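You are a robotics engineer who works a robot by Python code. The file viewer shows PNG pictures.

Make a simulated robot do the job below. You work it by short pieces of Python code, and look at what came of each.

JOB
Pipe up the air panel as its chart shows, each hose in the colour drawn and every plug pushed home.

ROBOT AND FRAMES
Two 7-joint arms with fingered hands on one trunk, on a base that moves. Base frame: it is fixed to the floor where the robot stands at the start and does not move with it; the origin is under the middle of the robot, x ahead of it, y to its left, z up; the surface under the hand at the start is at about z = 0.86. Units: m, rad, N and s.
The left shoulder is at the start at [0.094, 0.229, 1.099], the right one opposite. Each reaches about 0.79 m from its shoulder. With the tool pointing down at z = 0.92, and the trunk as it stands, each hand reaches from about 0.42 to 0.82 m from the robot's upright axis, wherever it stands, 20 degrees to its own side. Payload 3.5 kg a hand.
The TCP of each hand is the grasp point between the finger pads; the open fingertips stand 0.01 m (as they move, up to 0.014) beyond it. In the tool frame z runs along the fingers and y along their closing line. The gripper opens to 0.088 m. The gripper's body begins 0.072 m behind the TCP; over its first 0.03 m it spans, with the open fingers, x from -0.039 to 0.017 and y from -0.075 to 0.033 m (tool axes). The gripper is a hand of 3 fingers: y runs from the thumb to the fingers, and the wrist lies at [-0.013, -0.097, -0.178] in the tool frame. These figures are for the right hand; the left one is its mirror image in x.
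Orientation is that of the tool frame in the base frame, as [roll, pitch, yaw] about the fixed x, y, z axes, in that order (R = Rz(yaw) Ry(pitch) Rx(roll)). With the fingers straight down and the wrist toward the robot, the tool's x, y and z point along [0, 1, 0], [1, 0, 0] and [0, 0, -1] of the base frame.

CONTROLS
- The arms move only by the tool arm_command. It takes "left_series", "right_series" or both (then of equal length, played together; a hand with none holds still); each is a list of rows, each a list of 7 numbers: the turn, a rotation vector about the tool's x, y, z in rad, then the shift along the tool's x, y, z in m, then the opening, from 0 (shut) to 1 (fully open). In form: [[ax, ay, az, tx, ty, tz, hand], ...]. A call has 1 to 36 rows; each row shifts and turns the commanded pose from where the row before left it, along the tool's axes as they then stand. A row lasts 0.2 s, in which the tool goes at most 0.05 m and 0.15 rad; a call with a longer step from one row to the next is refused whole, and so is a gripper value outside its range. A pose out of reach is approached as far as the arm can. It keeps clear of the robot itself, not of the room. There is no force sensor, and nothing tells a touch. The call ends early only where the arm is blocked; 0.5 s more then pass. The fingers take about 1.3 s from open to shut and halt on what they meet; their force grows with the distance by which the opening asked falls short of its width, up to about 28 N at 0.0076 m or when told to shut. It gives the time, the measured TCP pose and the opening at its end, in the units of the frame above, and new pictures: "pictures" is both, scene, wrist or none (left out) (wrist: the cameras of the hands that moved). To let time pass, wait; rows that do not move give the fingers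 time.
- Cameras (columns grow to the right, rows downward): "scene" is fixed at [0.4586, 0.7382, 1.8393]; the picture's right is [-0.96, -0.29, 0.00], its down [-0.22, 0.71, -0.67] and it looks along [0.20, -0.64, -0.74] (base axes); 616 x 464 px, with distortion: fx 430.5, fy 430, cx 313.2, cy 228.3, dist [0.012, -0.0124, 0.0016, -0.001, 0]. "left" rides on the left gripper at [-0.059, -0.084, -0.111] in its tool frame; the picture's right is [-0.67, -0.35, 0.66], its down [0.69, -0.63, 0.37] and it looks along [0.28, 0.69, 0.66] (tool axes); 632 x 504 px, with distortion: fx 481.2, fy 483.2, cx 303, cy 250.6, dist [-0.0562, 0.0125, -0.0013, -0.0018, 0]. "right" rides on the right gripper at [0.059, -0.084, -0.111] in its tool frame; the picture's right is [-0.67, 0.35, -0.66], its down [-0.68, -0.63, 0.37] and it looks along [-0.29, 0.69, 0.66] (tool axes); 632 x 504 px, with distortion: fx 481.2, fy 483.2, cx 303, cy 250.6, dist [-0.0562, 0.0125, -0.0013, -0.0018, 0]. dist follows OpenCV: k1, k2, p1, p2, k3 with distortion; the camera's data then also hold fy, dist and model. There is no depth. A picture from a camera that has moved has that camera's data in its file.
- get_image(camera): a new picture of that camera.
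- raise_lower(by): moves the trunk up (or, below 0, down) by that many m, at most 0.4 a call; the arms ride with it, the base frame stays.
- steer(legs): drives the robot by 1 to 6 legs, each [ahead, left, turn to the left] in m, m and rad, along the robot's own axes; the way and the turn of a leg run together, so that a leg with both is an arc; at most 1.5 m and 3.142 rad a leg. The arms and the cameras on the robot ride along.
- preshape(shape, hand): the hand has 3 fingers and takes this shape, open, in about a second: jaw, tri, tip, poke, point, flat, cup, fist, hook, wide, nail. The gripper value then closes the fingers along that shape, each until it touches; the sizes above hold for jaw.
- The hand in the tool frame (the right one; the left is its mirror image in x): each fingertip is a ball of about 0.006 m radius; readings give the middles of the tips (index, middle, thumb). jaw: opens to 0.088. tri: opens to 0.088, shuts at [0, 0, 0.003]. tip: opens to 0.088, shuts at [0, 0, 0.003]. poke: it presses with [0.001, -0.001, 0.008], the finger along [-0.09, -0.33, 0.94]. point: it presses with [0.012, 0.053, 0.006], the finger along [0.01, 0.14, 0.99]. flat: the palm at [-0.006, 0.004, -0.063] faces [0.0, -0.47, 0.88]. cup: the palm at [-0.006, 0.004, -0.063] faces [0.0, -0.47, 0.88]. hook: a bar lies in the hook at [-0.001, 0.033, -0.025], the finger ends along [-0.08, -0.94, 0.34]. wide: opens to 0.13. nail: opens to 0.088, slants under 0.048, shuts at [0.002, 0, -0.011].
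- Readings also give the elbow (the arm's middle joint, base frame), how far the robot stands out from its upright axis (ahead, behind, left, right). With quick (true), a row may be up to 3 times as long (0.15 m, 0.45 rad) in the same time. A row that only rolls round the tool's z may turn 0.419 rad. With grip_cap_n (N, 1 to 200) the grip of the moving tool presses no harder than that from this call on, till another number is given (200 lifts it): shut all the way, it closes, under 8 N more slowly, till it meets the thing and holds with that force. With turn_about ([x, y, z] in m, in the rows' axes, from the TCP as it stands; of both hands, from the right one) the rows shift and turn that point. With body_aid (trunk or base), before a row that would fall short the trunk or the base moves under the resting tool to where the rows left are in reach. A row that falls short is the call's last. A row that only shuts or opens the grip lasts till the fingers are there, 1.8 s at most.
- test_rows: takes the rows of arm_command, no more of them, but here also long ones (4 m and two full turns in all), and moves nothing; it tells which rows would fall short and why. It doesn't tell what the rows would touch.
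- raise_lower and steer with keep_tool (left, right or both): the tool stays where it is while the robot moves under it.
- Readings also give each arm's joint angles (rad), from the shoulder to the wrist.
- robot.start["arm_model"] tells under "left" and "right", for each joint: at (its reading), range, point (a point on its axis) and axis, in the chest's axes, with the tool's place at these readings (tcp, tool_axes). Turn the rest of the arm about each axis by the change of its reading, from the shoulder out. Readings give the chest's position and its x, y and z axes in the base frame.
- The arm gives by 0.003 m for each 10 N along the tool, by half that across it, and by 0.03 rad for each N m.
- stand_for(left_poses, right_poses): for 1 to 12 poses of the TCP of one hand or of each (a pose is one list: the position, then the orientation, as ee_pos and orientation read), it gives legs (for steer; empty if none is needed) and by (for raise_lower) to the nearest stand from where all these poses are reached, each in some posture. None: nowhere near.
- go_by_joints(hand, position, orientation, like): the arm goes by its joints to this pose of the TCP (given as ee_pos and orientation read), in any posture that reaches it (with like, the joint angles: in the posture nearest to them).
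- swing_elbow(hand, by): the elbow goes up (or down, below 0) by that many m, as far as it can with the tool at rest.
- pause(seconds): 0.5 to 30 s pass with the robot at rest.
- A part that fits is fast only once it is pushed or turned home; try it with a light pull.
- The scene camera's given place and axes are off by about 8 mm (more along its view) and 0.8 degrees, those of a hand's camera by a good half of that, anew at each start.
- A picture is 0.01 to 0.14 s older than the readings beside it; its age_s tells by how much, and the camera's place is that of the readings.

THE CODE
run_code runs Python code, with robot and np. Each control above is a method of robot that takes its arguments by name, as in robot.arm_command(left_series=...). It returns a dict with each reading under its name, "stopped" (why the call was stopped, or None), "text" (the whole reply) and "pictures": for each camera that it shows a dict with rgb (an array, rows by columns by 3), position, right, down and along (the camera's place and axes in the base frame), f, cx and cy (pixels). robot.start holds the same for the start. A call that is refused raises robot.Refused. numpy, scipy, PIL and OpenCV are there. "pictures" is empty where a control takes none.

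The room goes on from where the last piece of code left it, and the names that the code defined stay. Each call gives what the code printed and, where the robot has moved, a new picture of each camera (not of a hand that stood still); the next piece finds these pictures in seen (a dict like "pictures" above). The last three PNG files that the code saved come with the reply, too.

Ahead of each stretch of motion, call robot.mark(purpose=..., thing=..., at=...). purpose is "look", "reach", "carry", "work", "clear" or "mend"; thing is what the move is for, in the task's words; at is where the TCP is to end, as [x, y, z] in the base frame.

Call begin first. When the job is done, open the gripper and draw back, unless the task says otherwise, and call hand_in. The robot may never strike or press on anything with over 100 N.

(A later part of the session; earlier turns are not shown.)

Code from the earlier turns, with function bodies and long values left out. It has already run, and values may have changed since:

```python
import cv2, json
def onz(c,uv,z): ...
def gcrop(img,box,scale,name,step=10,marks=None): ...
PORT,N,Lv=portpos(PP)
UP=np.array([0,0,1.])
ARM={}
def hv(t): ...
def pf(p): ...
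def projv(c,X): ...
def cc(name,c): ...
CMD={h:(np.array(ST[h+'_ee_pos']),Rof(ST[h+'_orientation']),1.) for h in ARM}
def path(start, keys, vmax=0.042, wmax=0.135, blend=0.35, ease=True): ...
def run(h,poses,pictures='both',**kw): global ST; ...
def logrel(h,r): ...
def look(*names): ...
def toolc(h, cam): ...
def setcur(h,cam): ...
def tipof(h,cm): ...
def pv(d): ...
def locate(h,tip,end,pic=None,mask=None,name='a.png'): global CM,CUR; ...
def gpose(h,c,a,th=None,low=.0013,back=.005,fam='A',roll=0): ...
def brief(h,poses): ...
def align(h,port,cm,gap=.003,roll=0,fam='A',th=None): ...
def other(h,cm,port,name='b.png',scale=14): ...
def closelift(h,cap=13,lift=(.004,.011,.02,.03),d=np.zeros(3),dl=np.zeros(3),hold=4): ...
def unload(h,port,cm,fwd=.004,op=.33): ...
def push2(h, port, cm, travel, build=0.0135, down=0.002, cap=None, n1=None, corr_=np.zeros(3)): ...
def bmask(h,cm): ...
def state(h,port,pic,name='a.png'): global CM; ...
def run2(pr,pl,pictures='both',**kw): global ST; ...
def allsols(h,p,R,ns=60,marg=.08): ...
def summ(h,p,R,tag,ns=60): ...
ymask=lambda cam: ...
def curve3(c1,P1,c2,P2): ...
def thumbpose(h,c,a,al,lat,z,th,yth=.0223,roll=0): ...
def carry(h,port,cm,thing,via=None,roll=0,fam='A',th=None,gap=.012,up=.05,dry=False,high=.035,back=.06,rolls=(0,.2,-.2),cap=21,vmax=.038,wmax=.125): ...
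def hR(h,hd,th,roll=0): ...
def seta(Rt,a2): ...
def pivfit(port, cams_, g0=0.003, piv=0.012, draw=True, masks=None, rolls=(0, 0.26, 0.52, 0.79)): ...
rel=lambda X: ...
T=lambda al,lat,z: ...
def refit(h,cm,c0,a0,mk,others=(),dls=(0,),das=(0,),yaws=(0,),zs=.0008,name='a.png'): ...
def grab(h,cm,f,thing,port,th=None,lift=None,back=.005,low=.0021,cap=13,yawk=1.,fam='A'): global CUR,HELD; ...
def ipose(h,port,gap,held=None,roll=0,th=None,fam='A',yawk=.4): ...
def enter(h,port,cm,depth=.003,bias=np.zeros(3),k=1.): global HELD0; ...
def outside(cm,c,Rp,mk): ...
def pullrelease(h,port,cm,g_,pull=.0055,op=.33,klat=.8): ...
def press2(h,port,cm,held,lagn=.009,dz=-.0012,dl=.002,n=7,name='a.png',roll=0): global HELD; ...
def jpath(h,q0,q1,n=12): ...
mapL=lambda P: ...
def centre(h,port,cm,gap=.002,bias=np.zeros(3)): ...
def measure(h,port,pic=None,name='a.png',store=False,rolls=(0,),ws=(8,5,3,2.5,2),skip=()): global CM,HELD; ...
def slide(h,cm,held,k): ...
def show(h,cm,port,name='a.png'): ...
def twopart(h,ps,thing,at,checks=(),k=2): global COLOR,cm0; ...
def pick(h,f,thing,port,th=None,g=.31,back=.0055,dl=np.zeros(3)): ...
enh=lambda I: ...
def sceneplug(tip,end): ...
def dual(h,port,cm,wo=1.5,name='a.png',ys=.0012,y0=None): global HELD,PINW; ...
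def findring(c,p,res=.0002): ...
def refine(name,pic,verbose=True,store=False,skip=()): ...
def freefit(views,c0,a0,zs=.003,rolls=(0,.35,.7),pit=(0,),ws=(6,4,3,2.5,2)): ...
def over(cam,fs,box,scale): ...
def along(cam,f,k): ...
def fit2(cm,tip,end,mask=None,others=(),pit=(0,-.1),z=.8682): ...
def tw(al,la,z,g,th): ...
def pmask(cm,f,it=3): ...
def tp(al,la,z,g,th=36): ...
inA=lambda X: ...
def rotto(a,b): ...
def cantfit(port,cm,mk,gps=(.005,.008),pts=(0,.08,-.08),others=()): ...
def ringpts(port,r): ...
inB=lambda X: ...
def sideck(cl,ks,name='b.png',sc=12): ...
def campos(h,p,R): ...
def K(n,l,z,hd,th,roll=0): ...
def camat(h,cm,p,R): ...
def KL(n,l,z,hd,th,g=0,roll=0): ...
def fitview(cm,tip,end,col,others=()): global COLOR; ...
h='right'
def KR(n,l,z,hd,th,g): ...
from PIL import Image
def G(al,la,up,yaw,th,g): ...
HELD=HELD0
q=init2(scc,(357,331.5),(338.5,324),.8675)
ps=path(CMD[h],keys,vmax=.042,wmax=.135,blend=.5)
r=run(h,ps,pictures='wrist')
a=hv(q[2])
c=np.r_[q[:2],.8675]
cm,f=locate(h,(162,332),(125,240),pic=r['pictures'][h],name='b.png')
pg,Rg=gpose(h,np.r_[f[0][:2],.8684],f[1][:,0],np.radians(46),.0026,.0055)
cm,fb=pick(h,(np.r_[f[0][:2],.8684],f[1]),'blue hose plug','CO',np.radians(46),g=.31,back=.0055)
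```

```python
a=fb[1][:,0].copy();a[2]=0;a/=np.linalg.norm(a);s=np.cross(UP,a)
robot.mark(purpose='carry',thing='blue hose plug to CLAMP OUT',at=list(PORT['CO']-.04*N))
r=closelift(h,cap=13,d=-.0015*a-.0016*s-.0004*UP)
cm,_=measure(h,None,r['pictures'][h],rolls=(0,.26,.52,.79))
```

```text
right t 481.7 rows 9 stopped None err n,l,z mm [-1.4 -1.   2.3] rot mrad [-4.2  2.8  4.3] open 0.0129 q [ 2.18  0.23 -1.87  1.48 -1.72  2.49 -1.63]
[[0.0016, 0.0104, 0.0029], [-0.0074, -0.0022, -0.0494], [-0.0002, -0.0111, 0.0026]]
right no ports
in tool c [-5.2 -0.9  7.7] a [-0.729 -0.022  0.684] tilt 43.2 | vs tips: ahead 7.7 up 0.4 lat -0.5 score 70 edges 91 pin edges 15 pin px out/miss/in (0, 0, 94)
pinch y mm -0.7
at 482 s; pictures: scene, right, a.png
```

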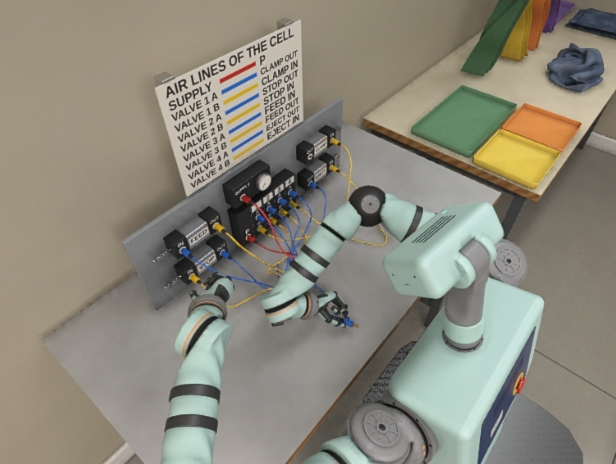

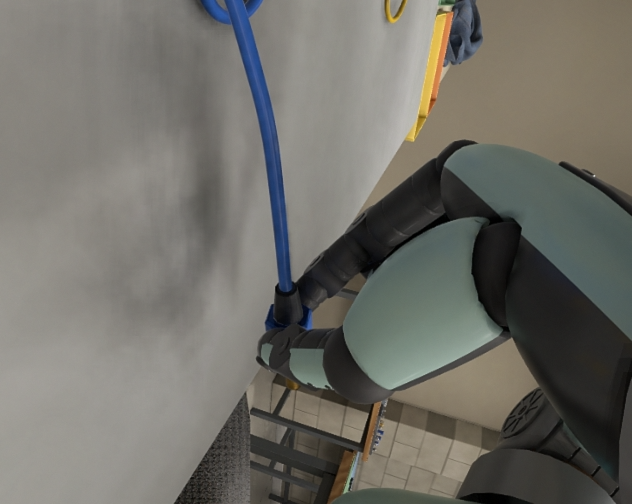

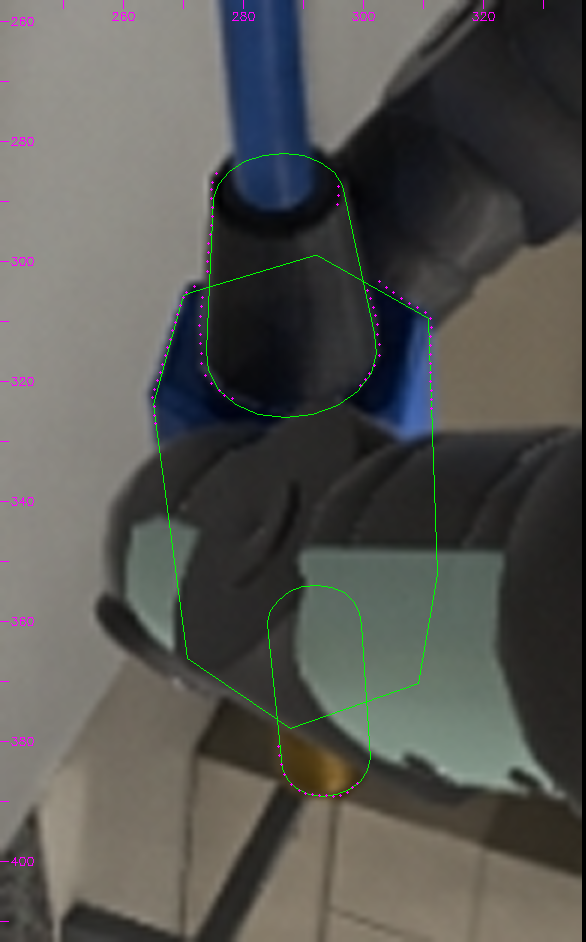

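```python
setcur(h,cm)
keys=[K(-.365,.09,.99,168,46),K(-.28,.04,1.07,85,46),K(-.22,-.03,1.085,8,48),K(-.15,-.13,1.08,-22,52)]
pi_,Ri=ipose(h,'CO',.012)
ps=path(CMD[h],keys,blend=.5,vmax=.036,wmax=.13)
t=brief(h,path(CMD[h],keys+[K(-.10,-.23,1.07,-30,52),(pi_,Ri,0),(pi_+.035*N,Ri,0)],blend=.5,vmax=.08,wmax=.25));print(len(ps),t)
if 'every row' in t:
    robot.mark(purpose='carry',thing='blue hose plug to CLAMP OUT',at=list(pi_))
    r=run(h,ps,pictures='both',grip_cap_n=19);logrel(h,r);print(r[h+'_fingertips'])
    cm,_=measure(h,None,r['pictures'][h],rolls=(0,.2,-.2))
    Image.fromarray(gcrop(r['pictures']['scene']['rgb'],(200,150,400,340),5,None)).save('b.png')
```

```text
31 every row is in reach
right t 488.4 rows 31 stopped None err n,l,z mm [ 1.  -3.4  0.8] rot mrad [-3.8  2.5  5.3] open 0.0119 q [ 2.55  1.74 -2.07  2.2  -2.06  0.71  2.7 ]
[[0.0007, 0.0092, 0.0031], [-0.0074, -0.0022, -0.0494], [-0.0002, -0.0111, 0.0026]]
right ['CO'] pose corr [ 0.1  0.7 -0.3 -1.5  0.2 -0.3] res px [0.02]
in tool c [-6.7  0.2  6.5] a [-0.934  0.004  0.358] tilt 21.0 | vs tips: ahead 7.8 up -0.9 lat 1.2 score 70 edges 90 pin edges 8 pin px out/miss/in (0, 0, 49)
pinch y mm 0.2
at 489 s; pictures: scene, right, a.png, b.png
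```

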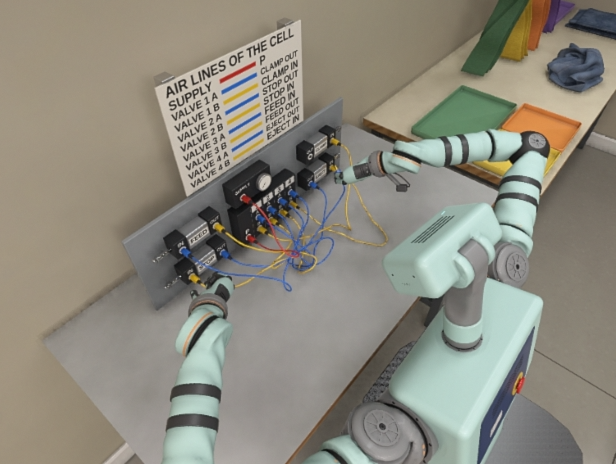

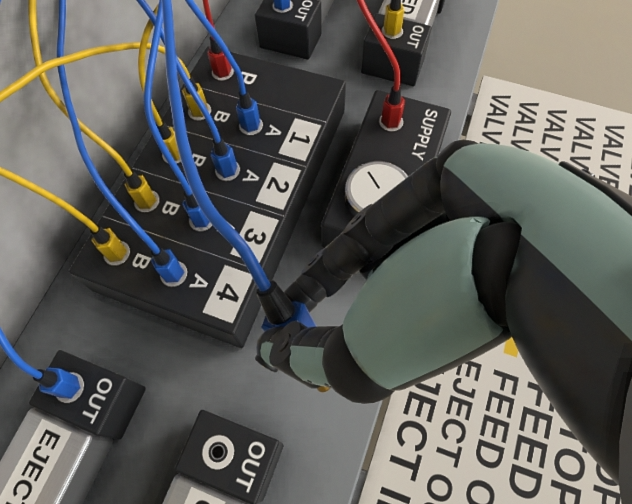

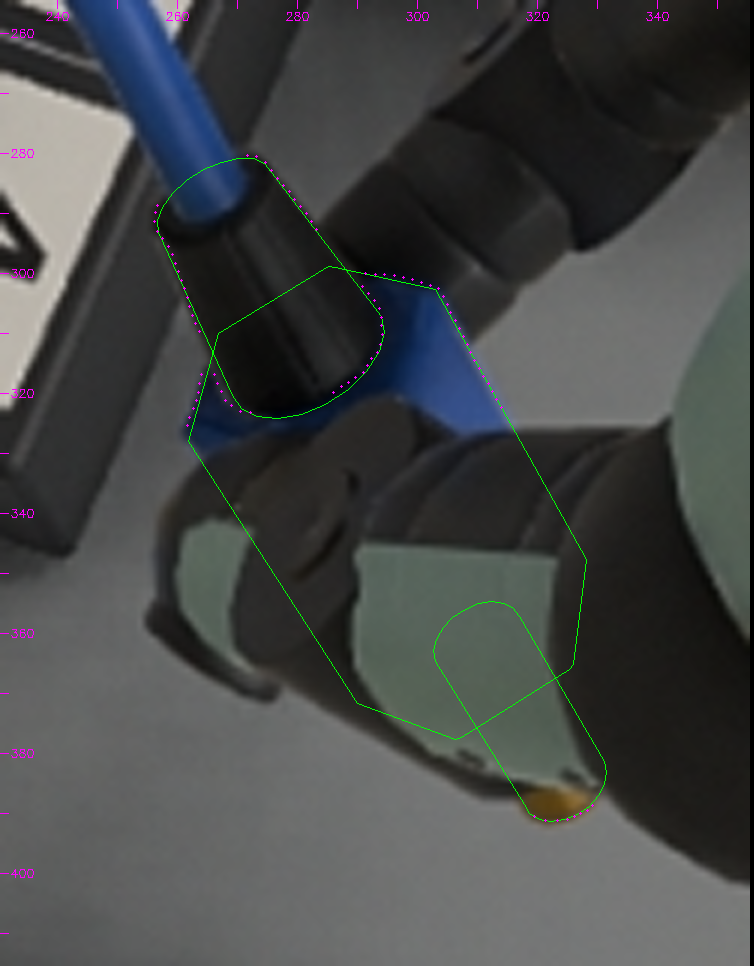

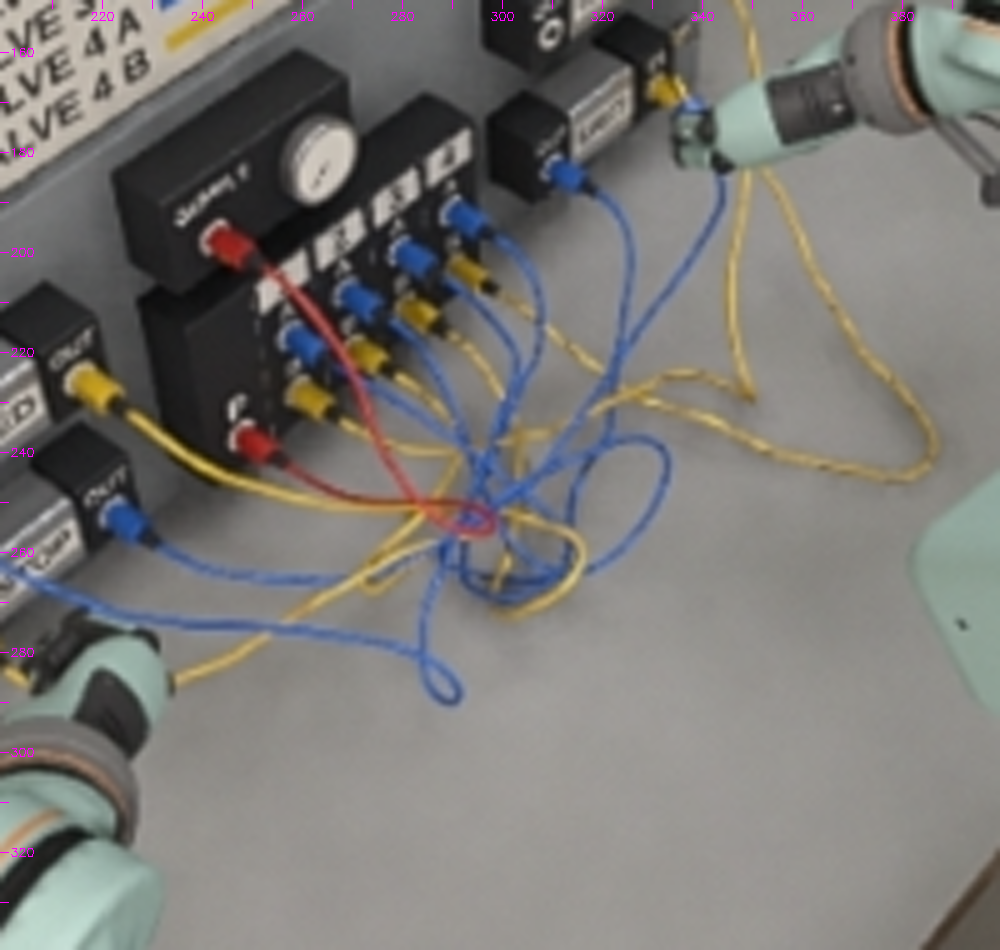

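```python
cl=look('left')['left'];Image.fromarray(gcrop(cl['rgb'],(250,0,632,330),3,None)).save('a.png')
sc=look('scene')['scene'];acc=[look('scene')['scene']['rgb'].astype(float) for _ in range(4)]
im=np.mean(acc,0);im=np.clip(im+1.2*(im-cv2.GaussianBlur(im,(0,0),1.1)),0,255).astype(np.uint8)
Image.fromarray(gcrop(im,(250,205,350,300),11,None)).save('b.png')
Image.fromarray(gcrop(cm['rgb'],(0,0,330,300),3,None)).save('c.png')
scc=cc('scene',sc)
for z in (.87,.9,.93,.96): print(z,pf(onz(scc,(296,252),z)))
print({k:pf(PORT[k]) for k in ('SO','SI','FO','FI')})
```

```text
0.87 [-0.1129  0.0136  0.87  ]
0.9 [-0.13    0.0316  0.9   ]
0.93 [-0.1472  0.0496  0.93  ]
0.96 [-0.1643  0.0676  0.96  ]
{'SO': array([-0.    ,  0.1831,  0.9399]), 'SI': array([-0.    ,  0.2872,  0.9399]), 'FO': array([-0.    ,  0.1831,  1.045 ]), 'FI': array([-0.    ,  0.2872,  1.045 ])}
at 493 s; pictures: a.png, b.png, c.png
```

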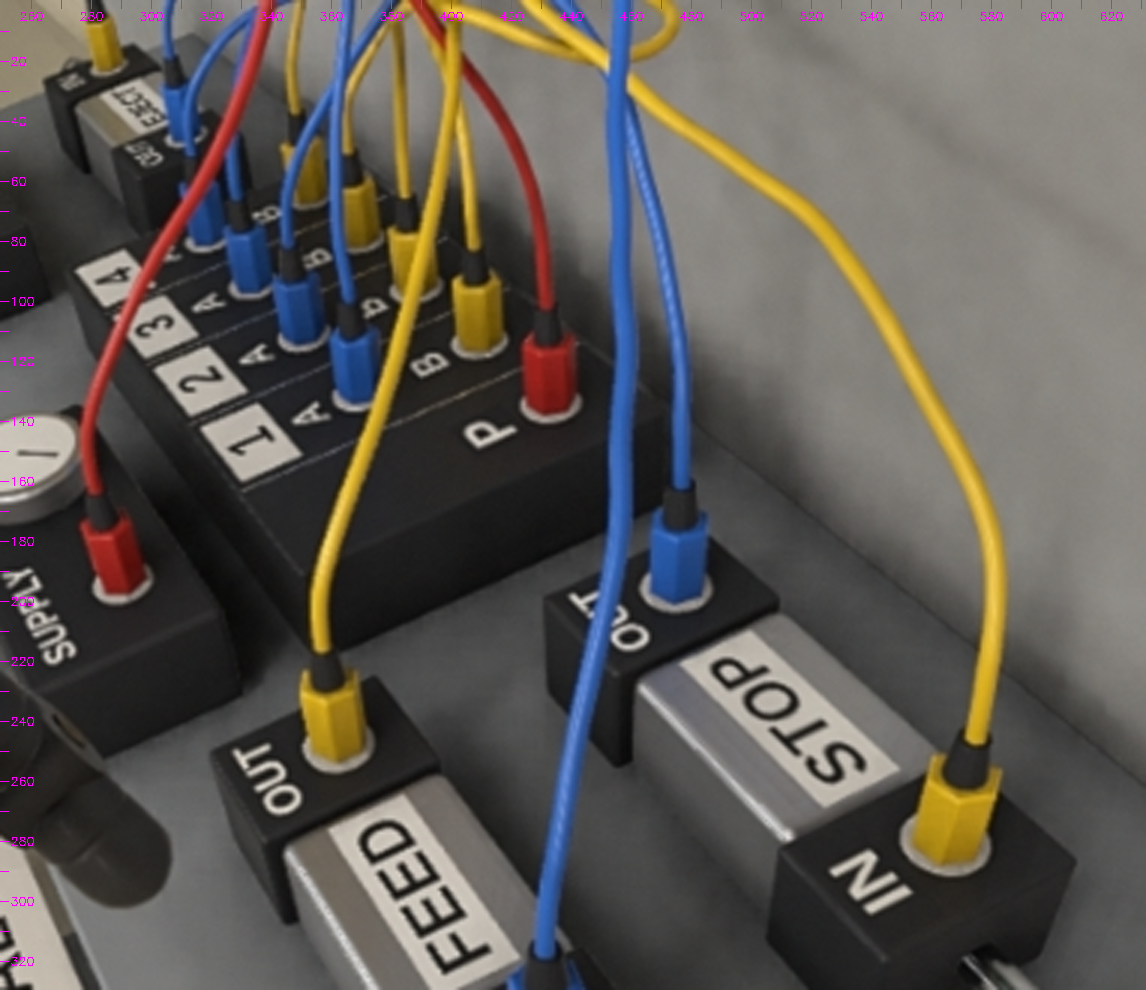

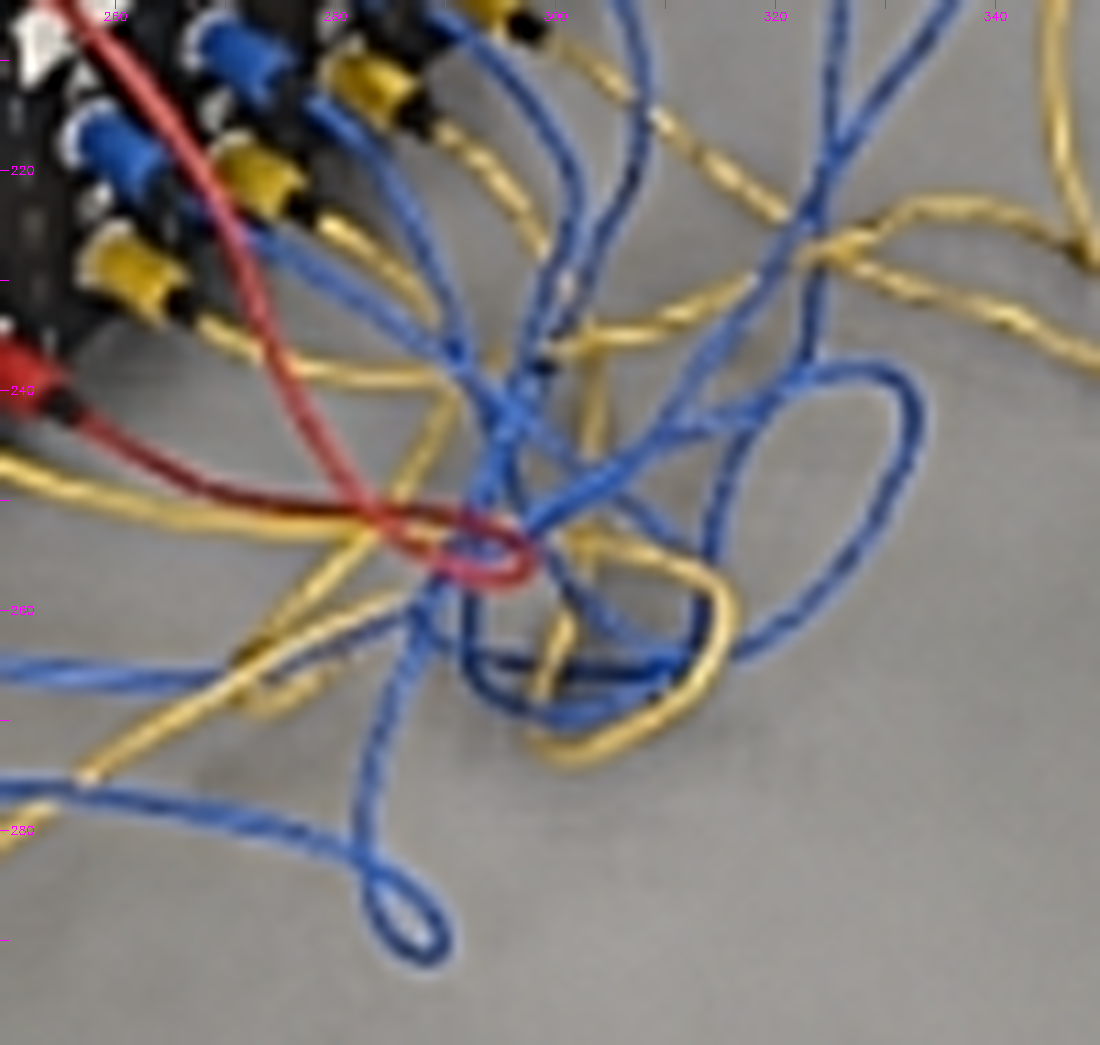

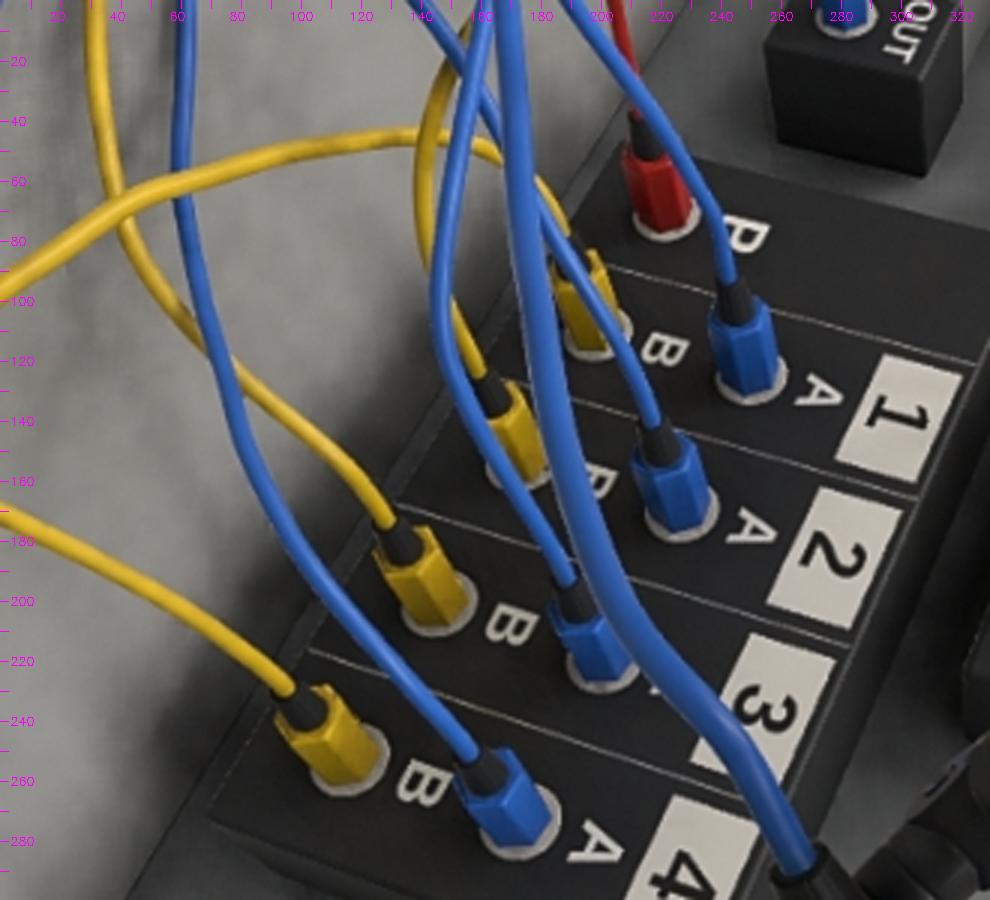

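```python
via=[K(-.125,-.20,1.07,-30,58),K(-.105,-.258,1.06,-28,64)]
carry(h,'CO',cm,'blue hose plug to CLAMP OUT',via=via,back=.028,high=.003,cap=19,vmax=.026,wmax=.1,dry=True)
print(robot.start['arm_model']['right']['range'])
pi_,Ri=ipose(h,'CO',.012);print(np.degrees(np.arcsin(-Ri[2,2])))
```

```text
17 every row is in reach
[[-1.15192, 2.96706], [-0.40143, 2.56563], [-2.56563, 2.56563], [0.03491, 2.51327], [-2.86234, 2.86234], [-2.86234, 2.86234], [-3.00197, 3.00197]]
69.0200356309275
at 496 s; pictures: scene
```

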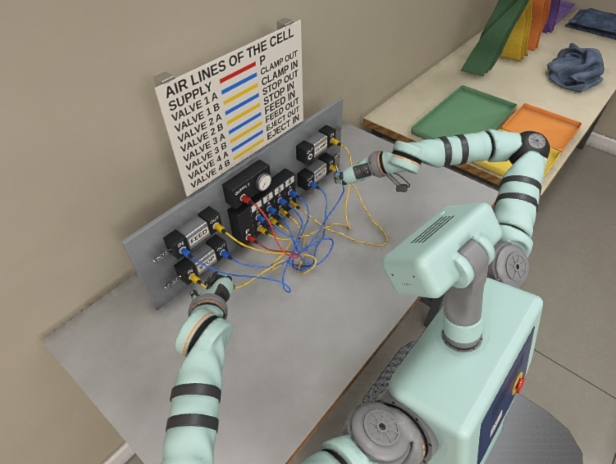

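```python
via=[K(-.13,-.20,1.07,-25,50),K(-.11,-.262,1.06,-26,50)]
carry(h,'CO',cm,'blue hose plug to CLAMP OUT',via=via,back=.025,high=.002,cap=22,vmax=.026,wmax=.1,dry=True)
```

```text
14 every row is in reach
at 497 s; pictures: scene
```

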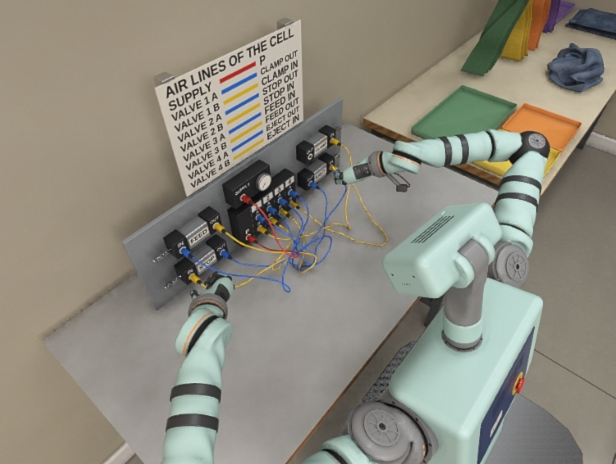

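```python
cm=carry(h,'CO',cm,'blue hose plug to CLAMP OUT',via=via,back=.025,high=.002,cap=22,vmax=.026,wmax=.1,gap=.014)
other(h,cm,'CO')
sc=look('scene')['scene'];Image.fromarray(gcrop(sc['rgb'],(200,130,400,320),5,None)).save('c.png')
```

```text
14 every row is in reach
right t 500.6 rows 14 stopped None err n,l,z mm [-2.7 -0.8 -1.5] rot mrad [3.5 4.2 0.9] open 0.0102 q [ 2.15  1.25 -1.95  1.04 -0.83  1.42  1.04]
[[0.0006, 0.0097, 0.0029], [-0.0074, -0.0022, -0.0494], [0.0, -0.0097, 0.0011]]
right ['CO', 'EO', '3A', '4A', '4B'] pose corr [ 0.2  1.  -0.6 -0.  -0.3  0.7] res px [0.05 0.18 0.13 0.09 0.14]
in tool c [-7.   0.6  5.9] a [-0.948 -0.001  0.32 ] tilt 18.6 | vs tips: ahead 8.1 up -1.4 lat 0.6 score 67 edges 89 pin edges 11 pin px out/miss/in (0, 0, 66)
pinch y mm 0.6
pin tip from port n,l,z mm [-17.06  -0.41   1.07] axis yaw,pitch deg [-0.2  2.1]
px per mm n,l,z [array([0.24, 0.68]), array([0.2 , 0.28]), array([-0.69,  0.28])]
at 501 s; pictures: scene, right, a.png, b.png, c.png
```

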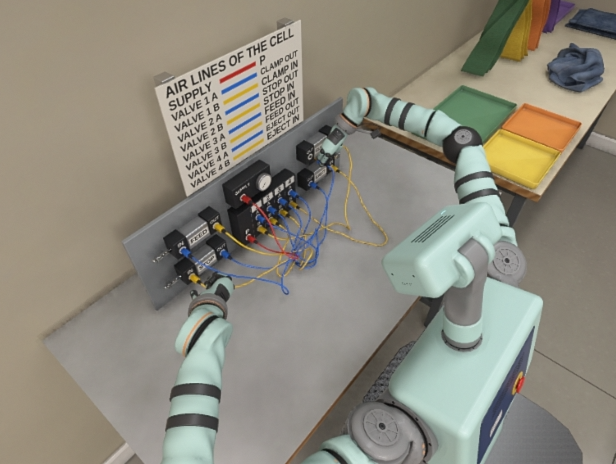

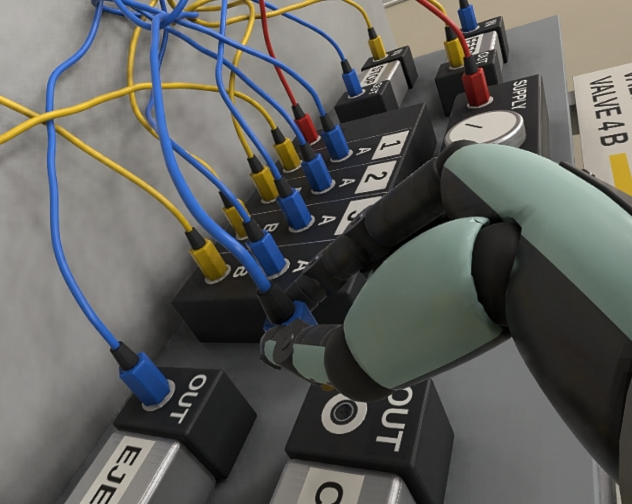

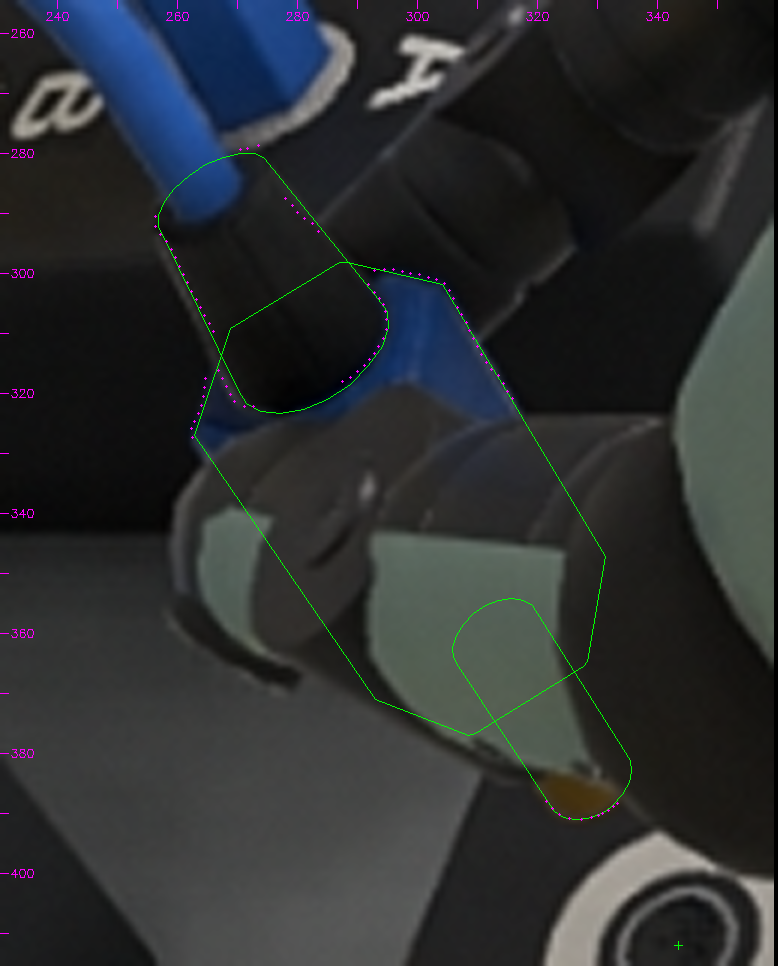

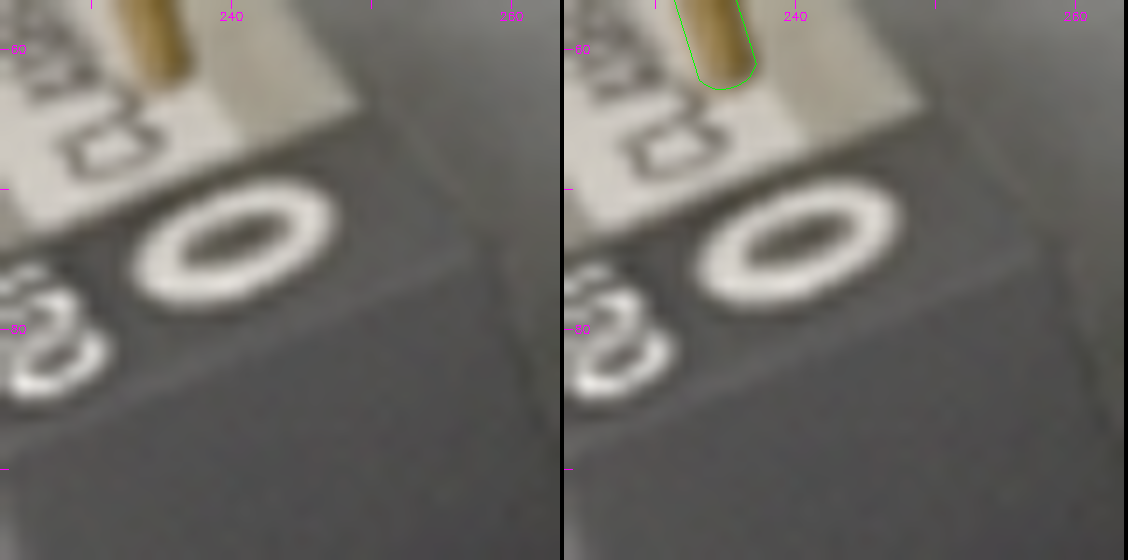

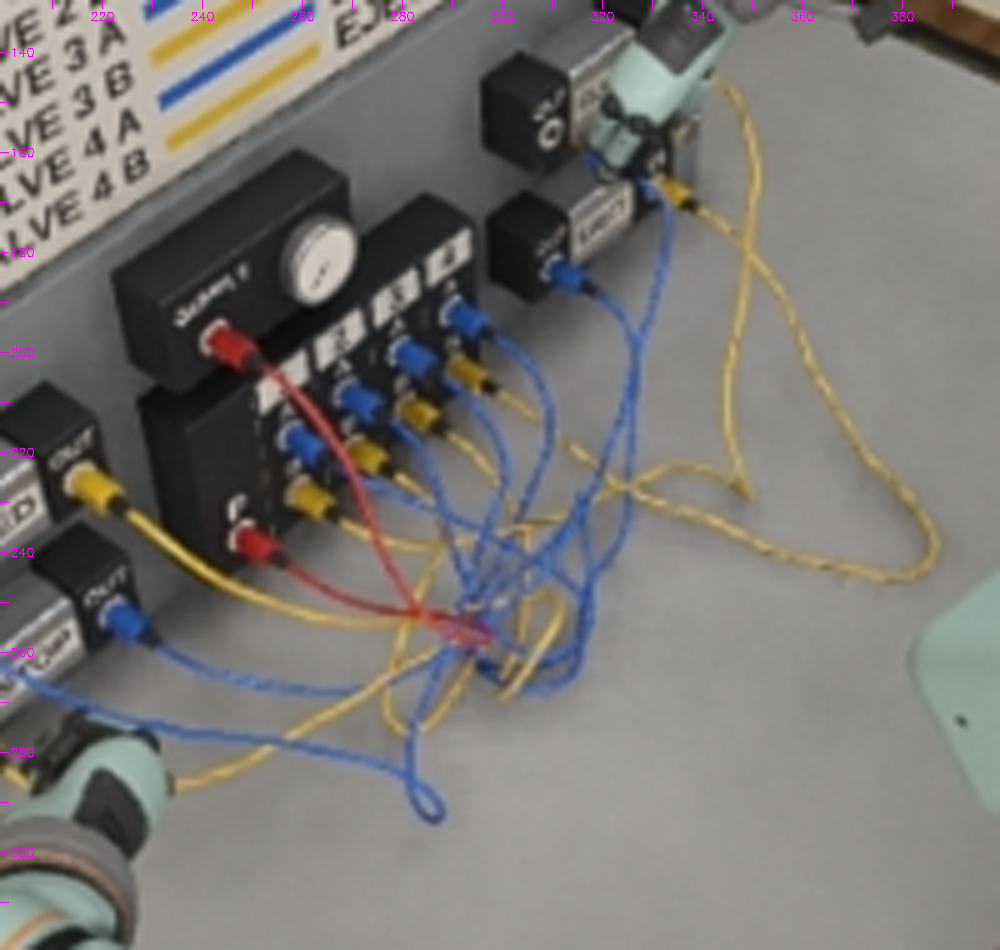

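```python
dual(h,'CO',cm,ys=.002,y0=0.,name='c.png')
ct,at=HELD[0],HELD[1][:,0];y=(ct-at*((ct-[0,0,.003])@at))[1];print('y',y*1e3)
YFIX=float(np.clip(y,-.0008,.0006))
cm=align(h,'CO',cm,gap=.0035)
other(h,cm,'CO')
```

```text
edges [88, 49] rms [0.32, 0.32]
tip [-17.3  -0.6   1.1] yaw,pitch [-0.7  2.4] c [-6.7704  0.5824  5.8526]
y 0.649009868431047
right t 502.1 rows 2 stopped None err n,l,z mm [-0.6  0.6  0.7] rot mrad [-7.  -2.7 -1. ] open 0.0102 q [ 2.11  1.15 -1.95  0.85 -0.83  1.56  0.96]
right ['CO', 'EO', '3A', '4A', '4B'] pose corr [ 0.5  0.3 -0.9  1.4 -0.1 -0.1] res px [0.04 0.05 0.1  0.21 0.07]
in tool c [-7.1  0.7  5.9] a [-0.952  0.008  0.307] tilt 17.9 | vs tips: ahead 8.2 up -1.4 lat 0.7 score 61 edges 80 pin edges 8 pin px out/miss/in (0, 0, 51)
slid along the ray mm -0.2
pin tip from port n,l,z mm [-3.49  0.53  1.47] axis yaw,pitch deg [0.8 0.7]
px per mm n,l,z [array([0.24, 0.68]), array([0.2 , 0.28]), array([-0.69,  0.28])]
at 503 s; pictures: scene, right, c.png, a.png, b.png
```

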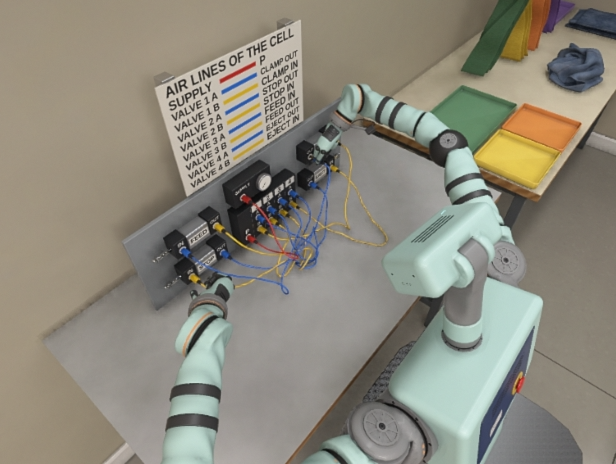

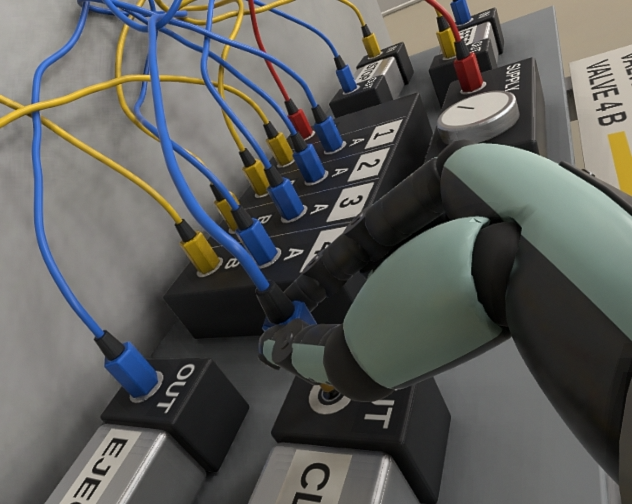

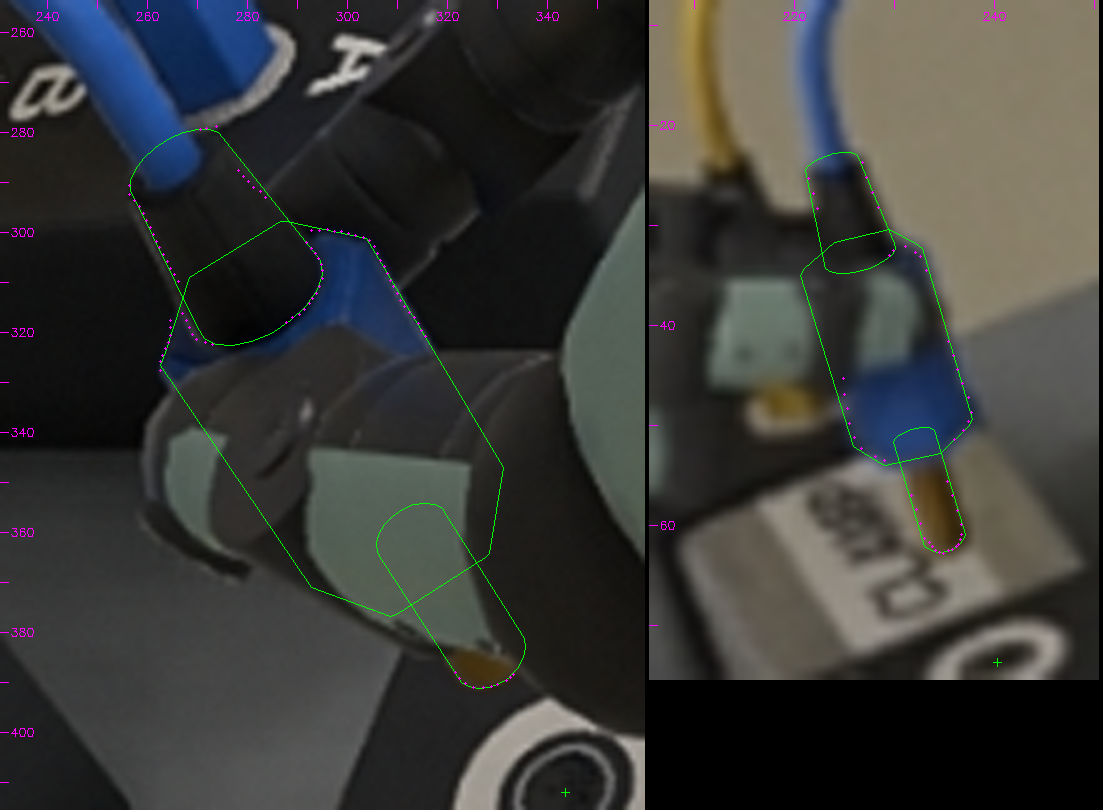

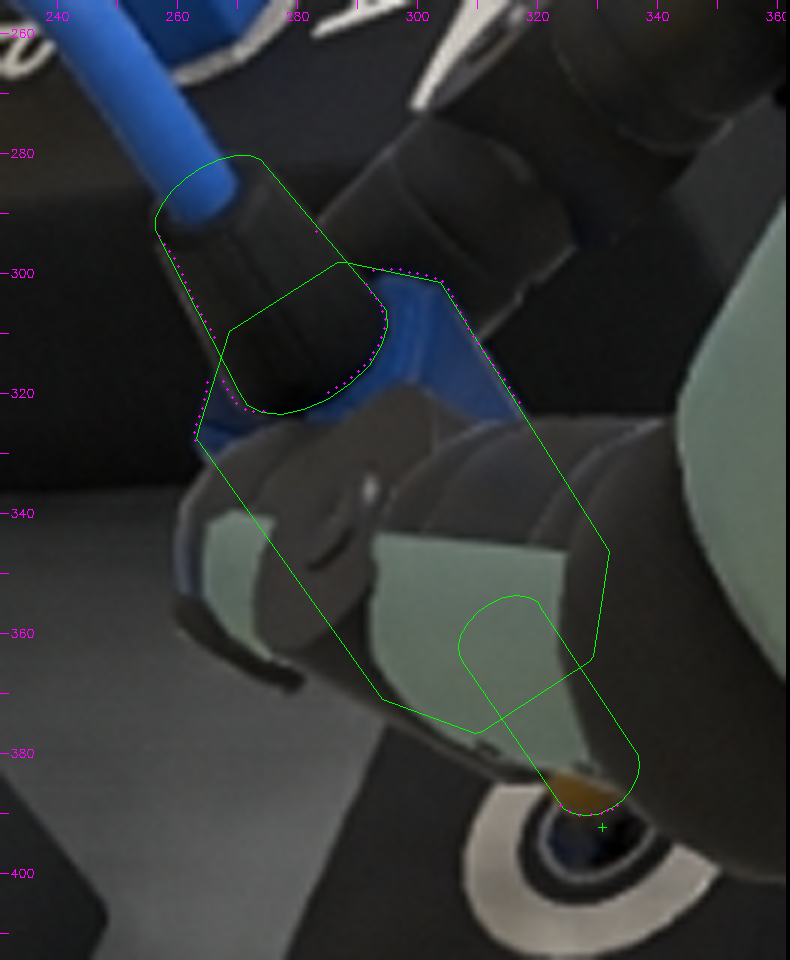

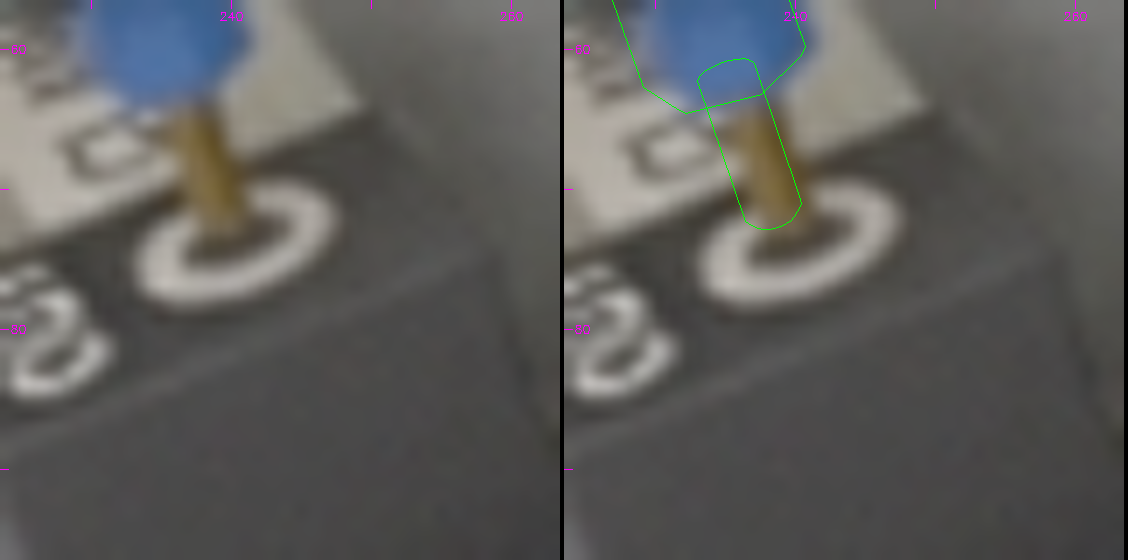

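```python
Hs=HELD
cm2=refine(h,look(h)[h],skip=('CO',));p,R=toolc(h,cm2);print('w/o CO ring',pv(tipof(h,cm2)-PORT['CO']))
cm3=cc(h,look(h)[h]);print('raw',pv(tipof(h,cm3)-PORT['CO']))
dual(h,'CO',cm,wo=2.5,ys=.002,y0=.0005,name='c.png')
cl=refine('left',look('left')['left'])
```

```text
right ['EO', '3A', '4A', '4B'] pose corr [-0.3  0.1 -0.3  0.1 -1.  -0.8] res px [0.12 0.1  0.14 0.07]
w/o CO ring [-2.7  0.8  0.7]
raw [-2.4  1.2  1. ]
edges [80, 52] rms [0.65, 0.31]
tip [-3.3  0.2  0.2] yaw,pitch [-0.8 -0.1] c [-6.9407  1.0242  6.6447]
left ['CO'] pose corr [ 0.2 -0.2 -0.   0.7  0.7  0.3] res px [0.01]
at 503 s; pictures: c.png
```

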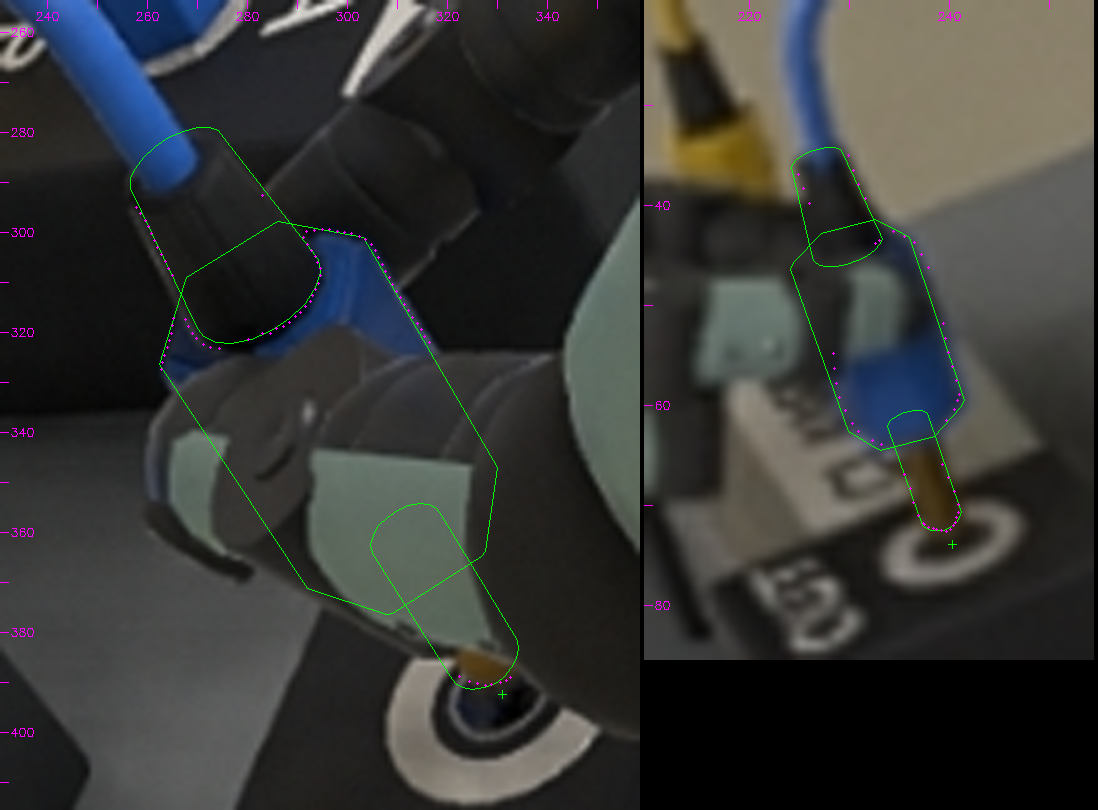

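```python
HELD=Hs;cm=cm2
dual(h,'CO',cm,wo=2.,ys=.002,y0=.0005,name='c.png')
cm=enter(h,'CO',cm,depth=.0055)
other(h,cm,'CO')
```

```text
edges [77, 51] rms [0.47, 0.29]
tip [-3.  -0.2  0.3] yaw,pitch [-0.9  0.4] c [-6.6029  0.4428  6.0386]
right t 504.0 rows 3 stopped None err n,l,z mm [-1.4  1.   1.3] rot mrad [ 0.7  0.7 -0.2] open 0.0103 q [ 2.09  1.1  -1.94  0.76 -0.83  1.61  0.92]
[  0.6   9.7   2.9   1.  -10.7   2.1]
right ['EO', '3A', '4A', '4B'] pose corr [ 0.  -0.2  0.1 -0.1 -0.1 -0. ] res px [0.06 0.05 0.11 0.13]
in tool c [-6.4  1.7  7.5] a [-0.937  0.019  0.348] tilt 20.4 | vs tips: ahead 8.5 up -2.2 lat 2.2 score 38 edges 72 pin edges 2 pin px out/miss/in (0, 0, 0)
slid along the ray mm -1.9
pin tip from port n,l,z mm [ 3.5   1.44 -1.53] axis yaw,pitch deg [ 1.4 -1.9]
lag [ 1. -0. -0.]
px per mm n,l,z [array([0.24, 0.68]), array([0.2 , 0.28]), array([-0.69,  0.28])]
at 504 s; pictures: scene, right, c.png, a.png, b.png
```

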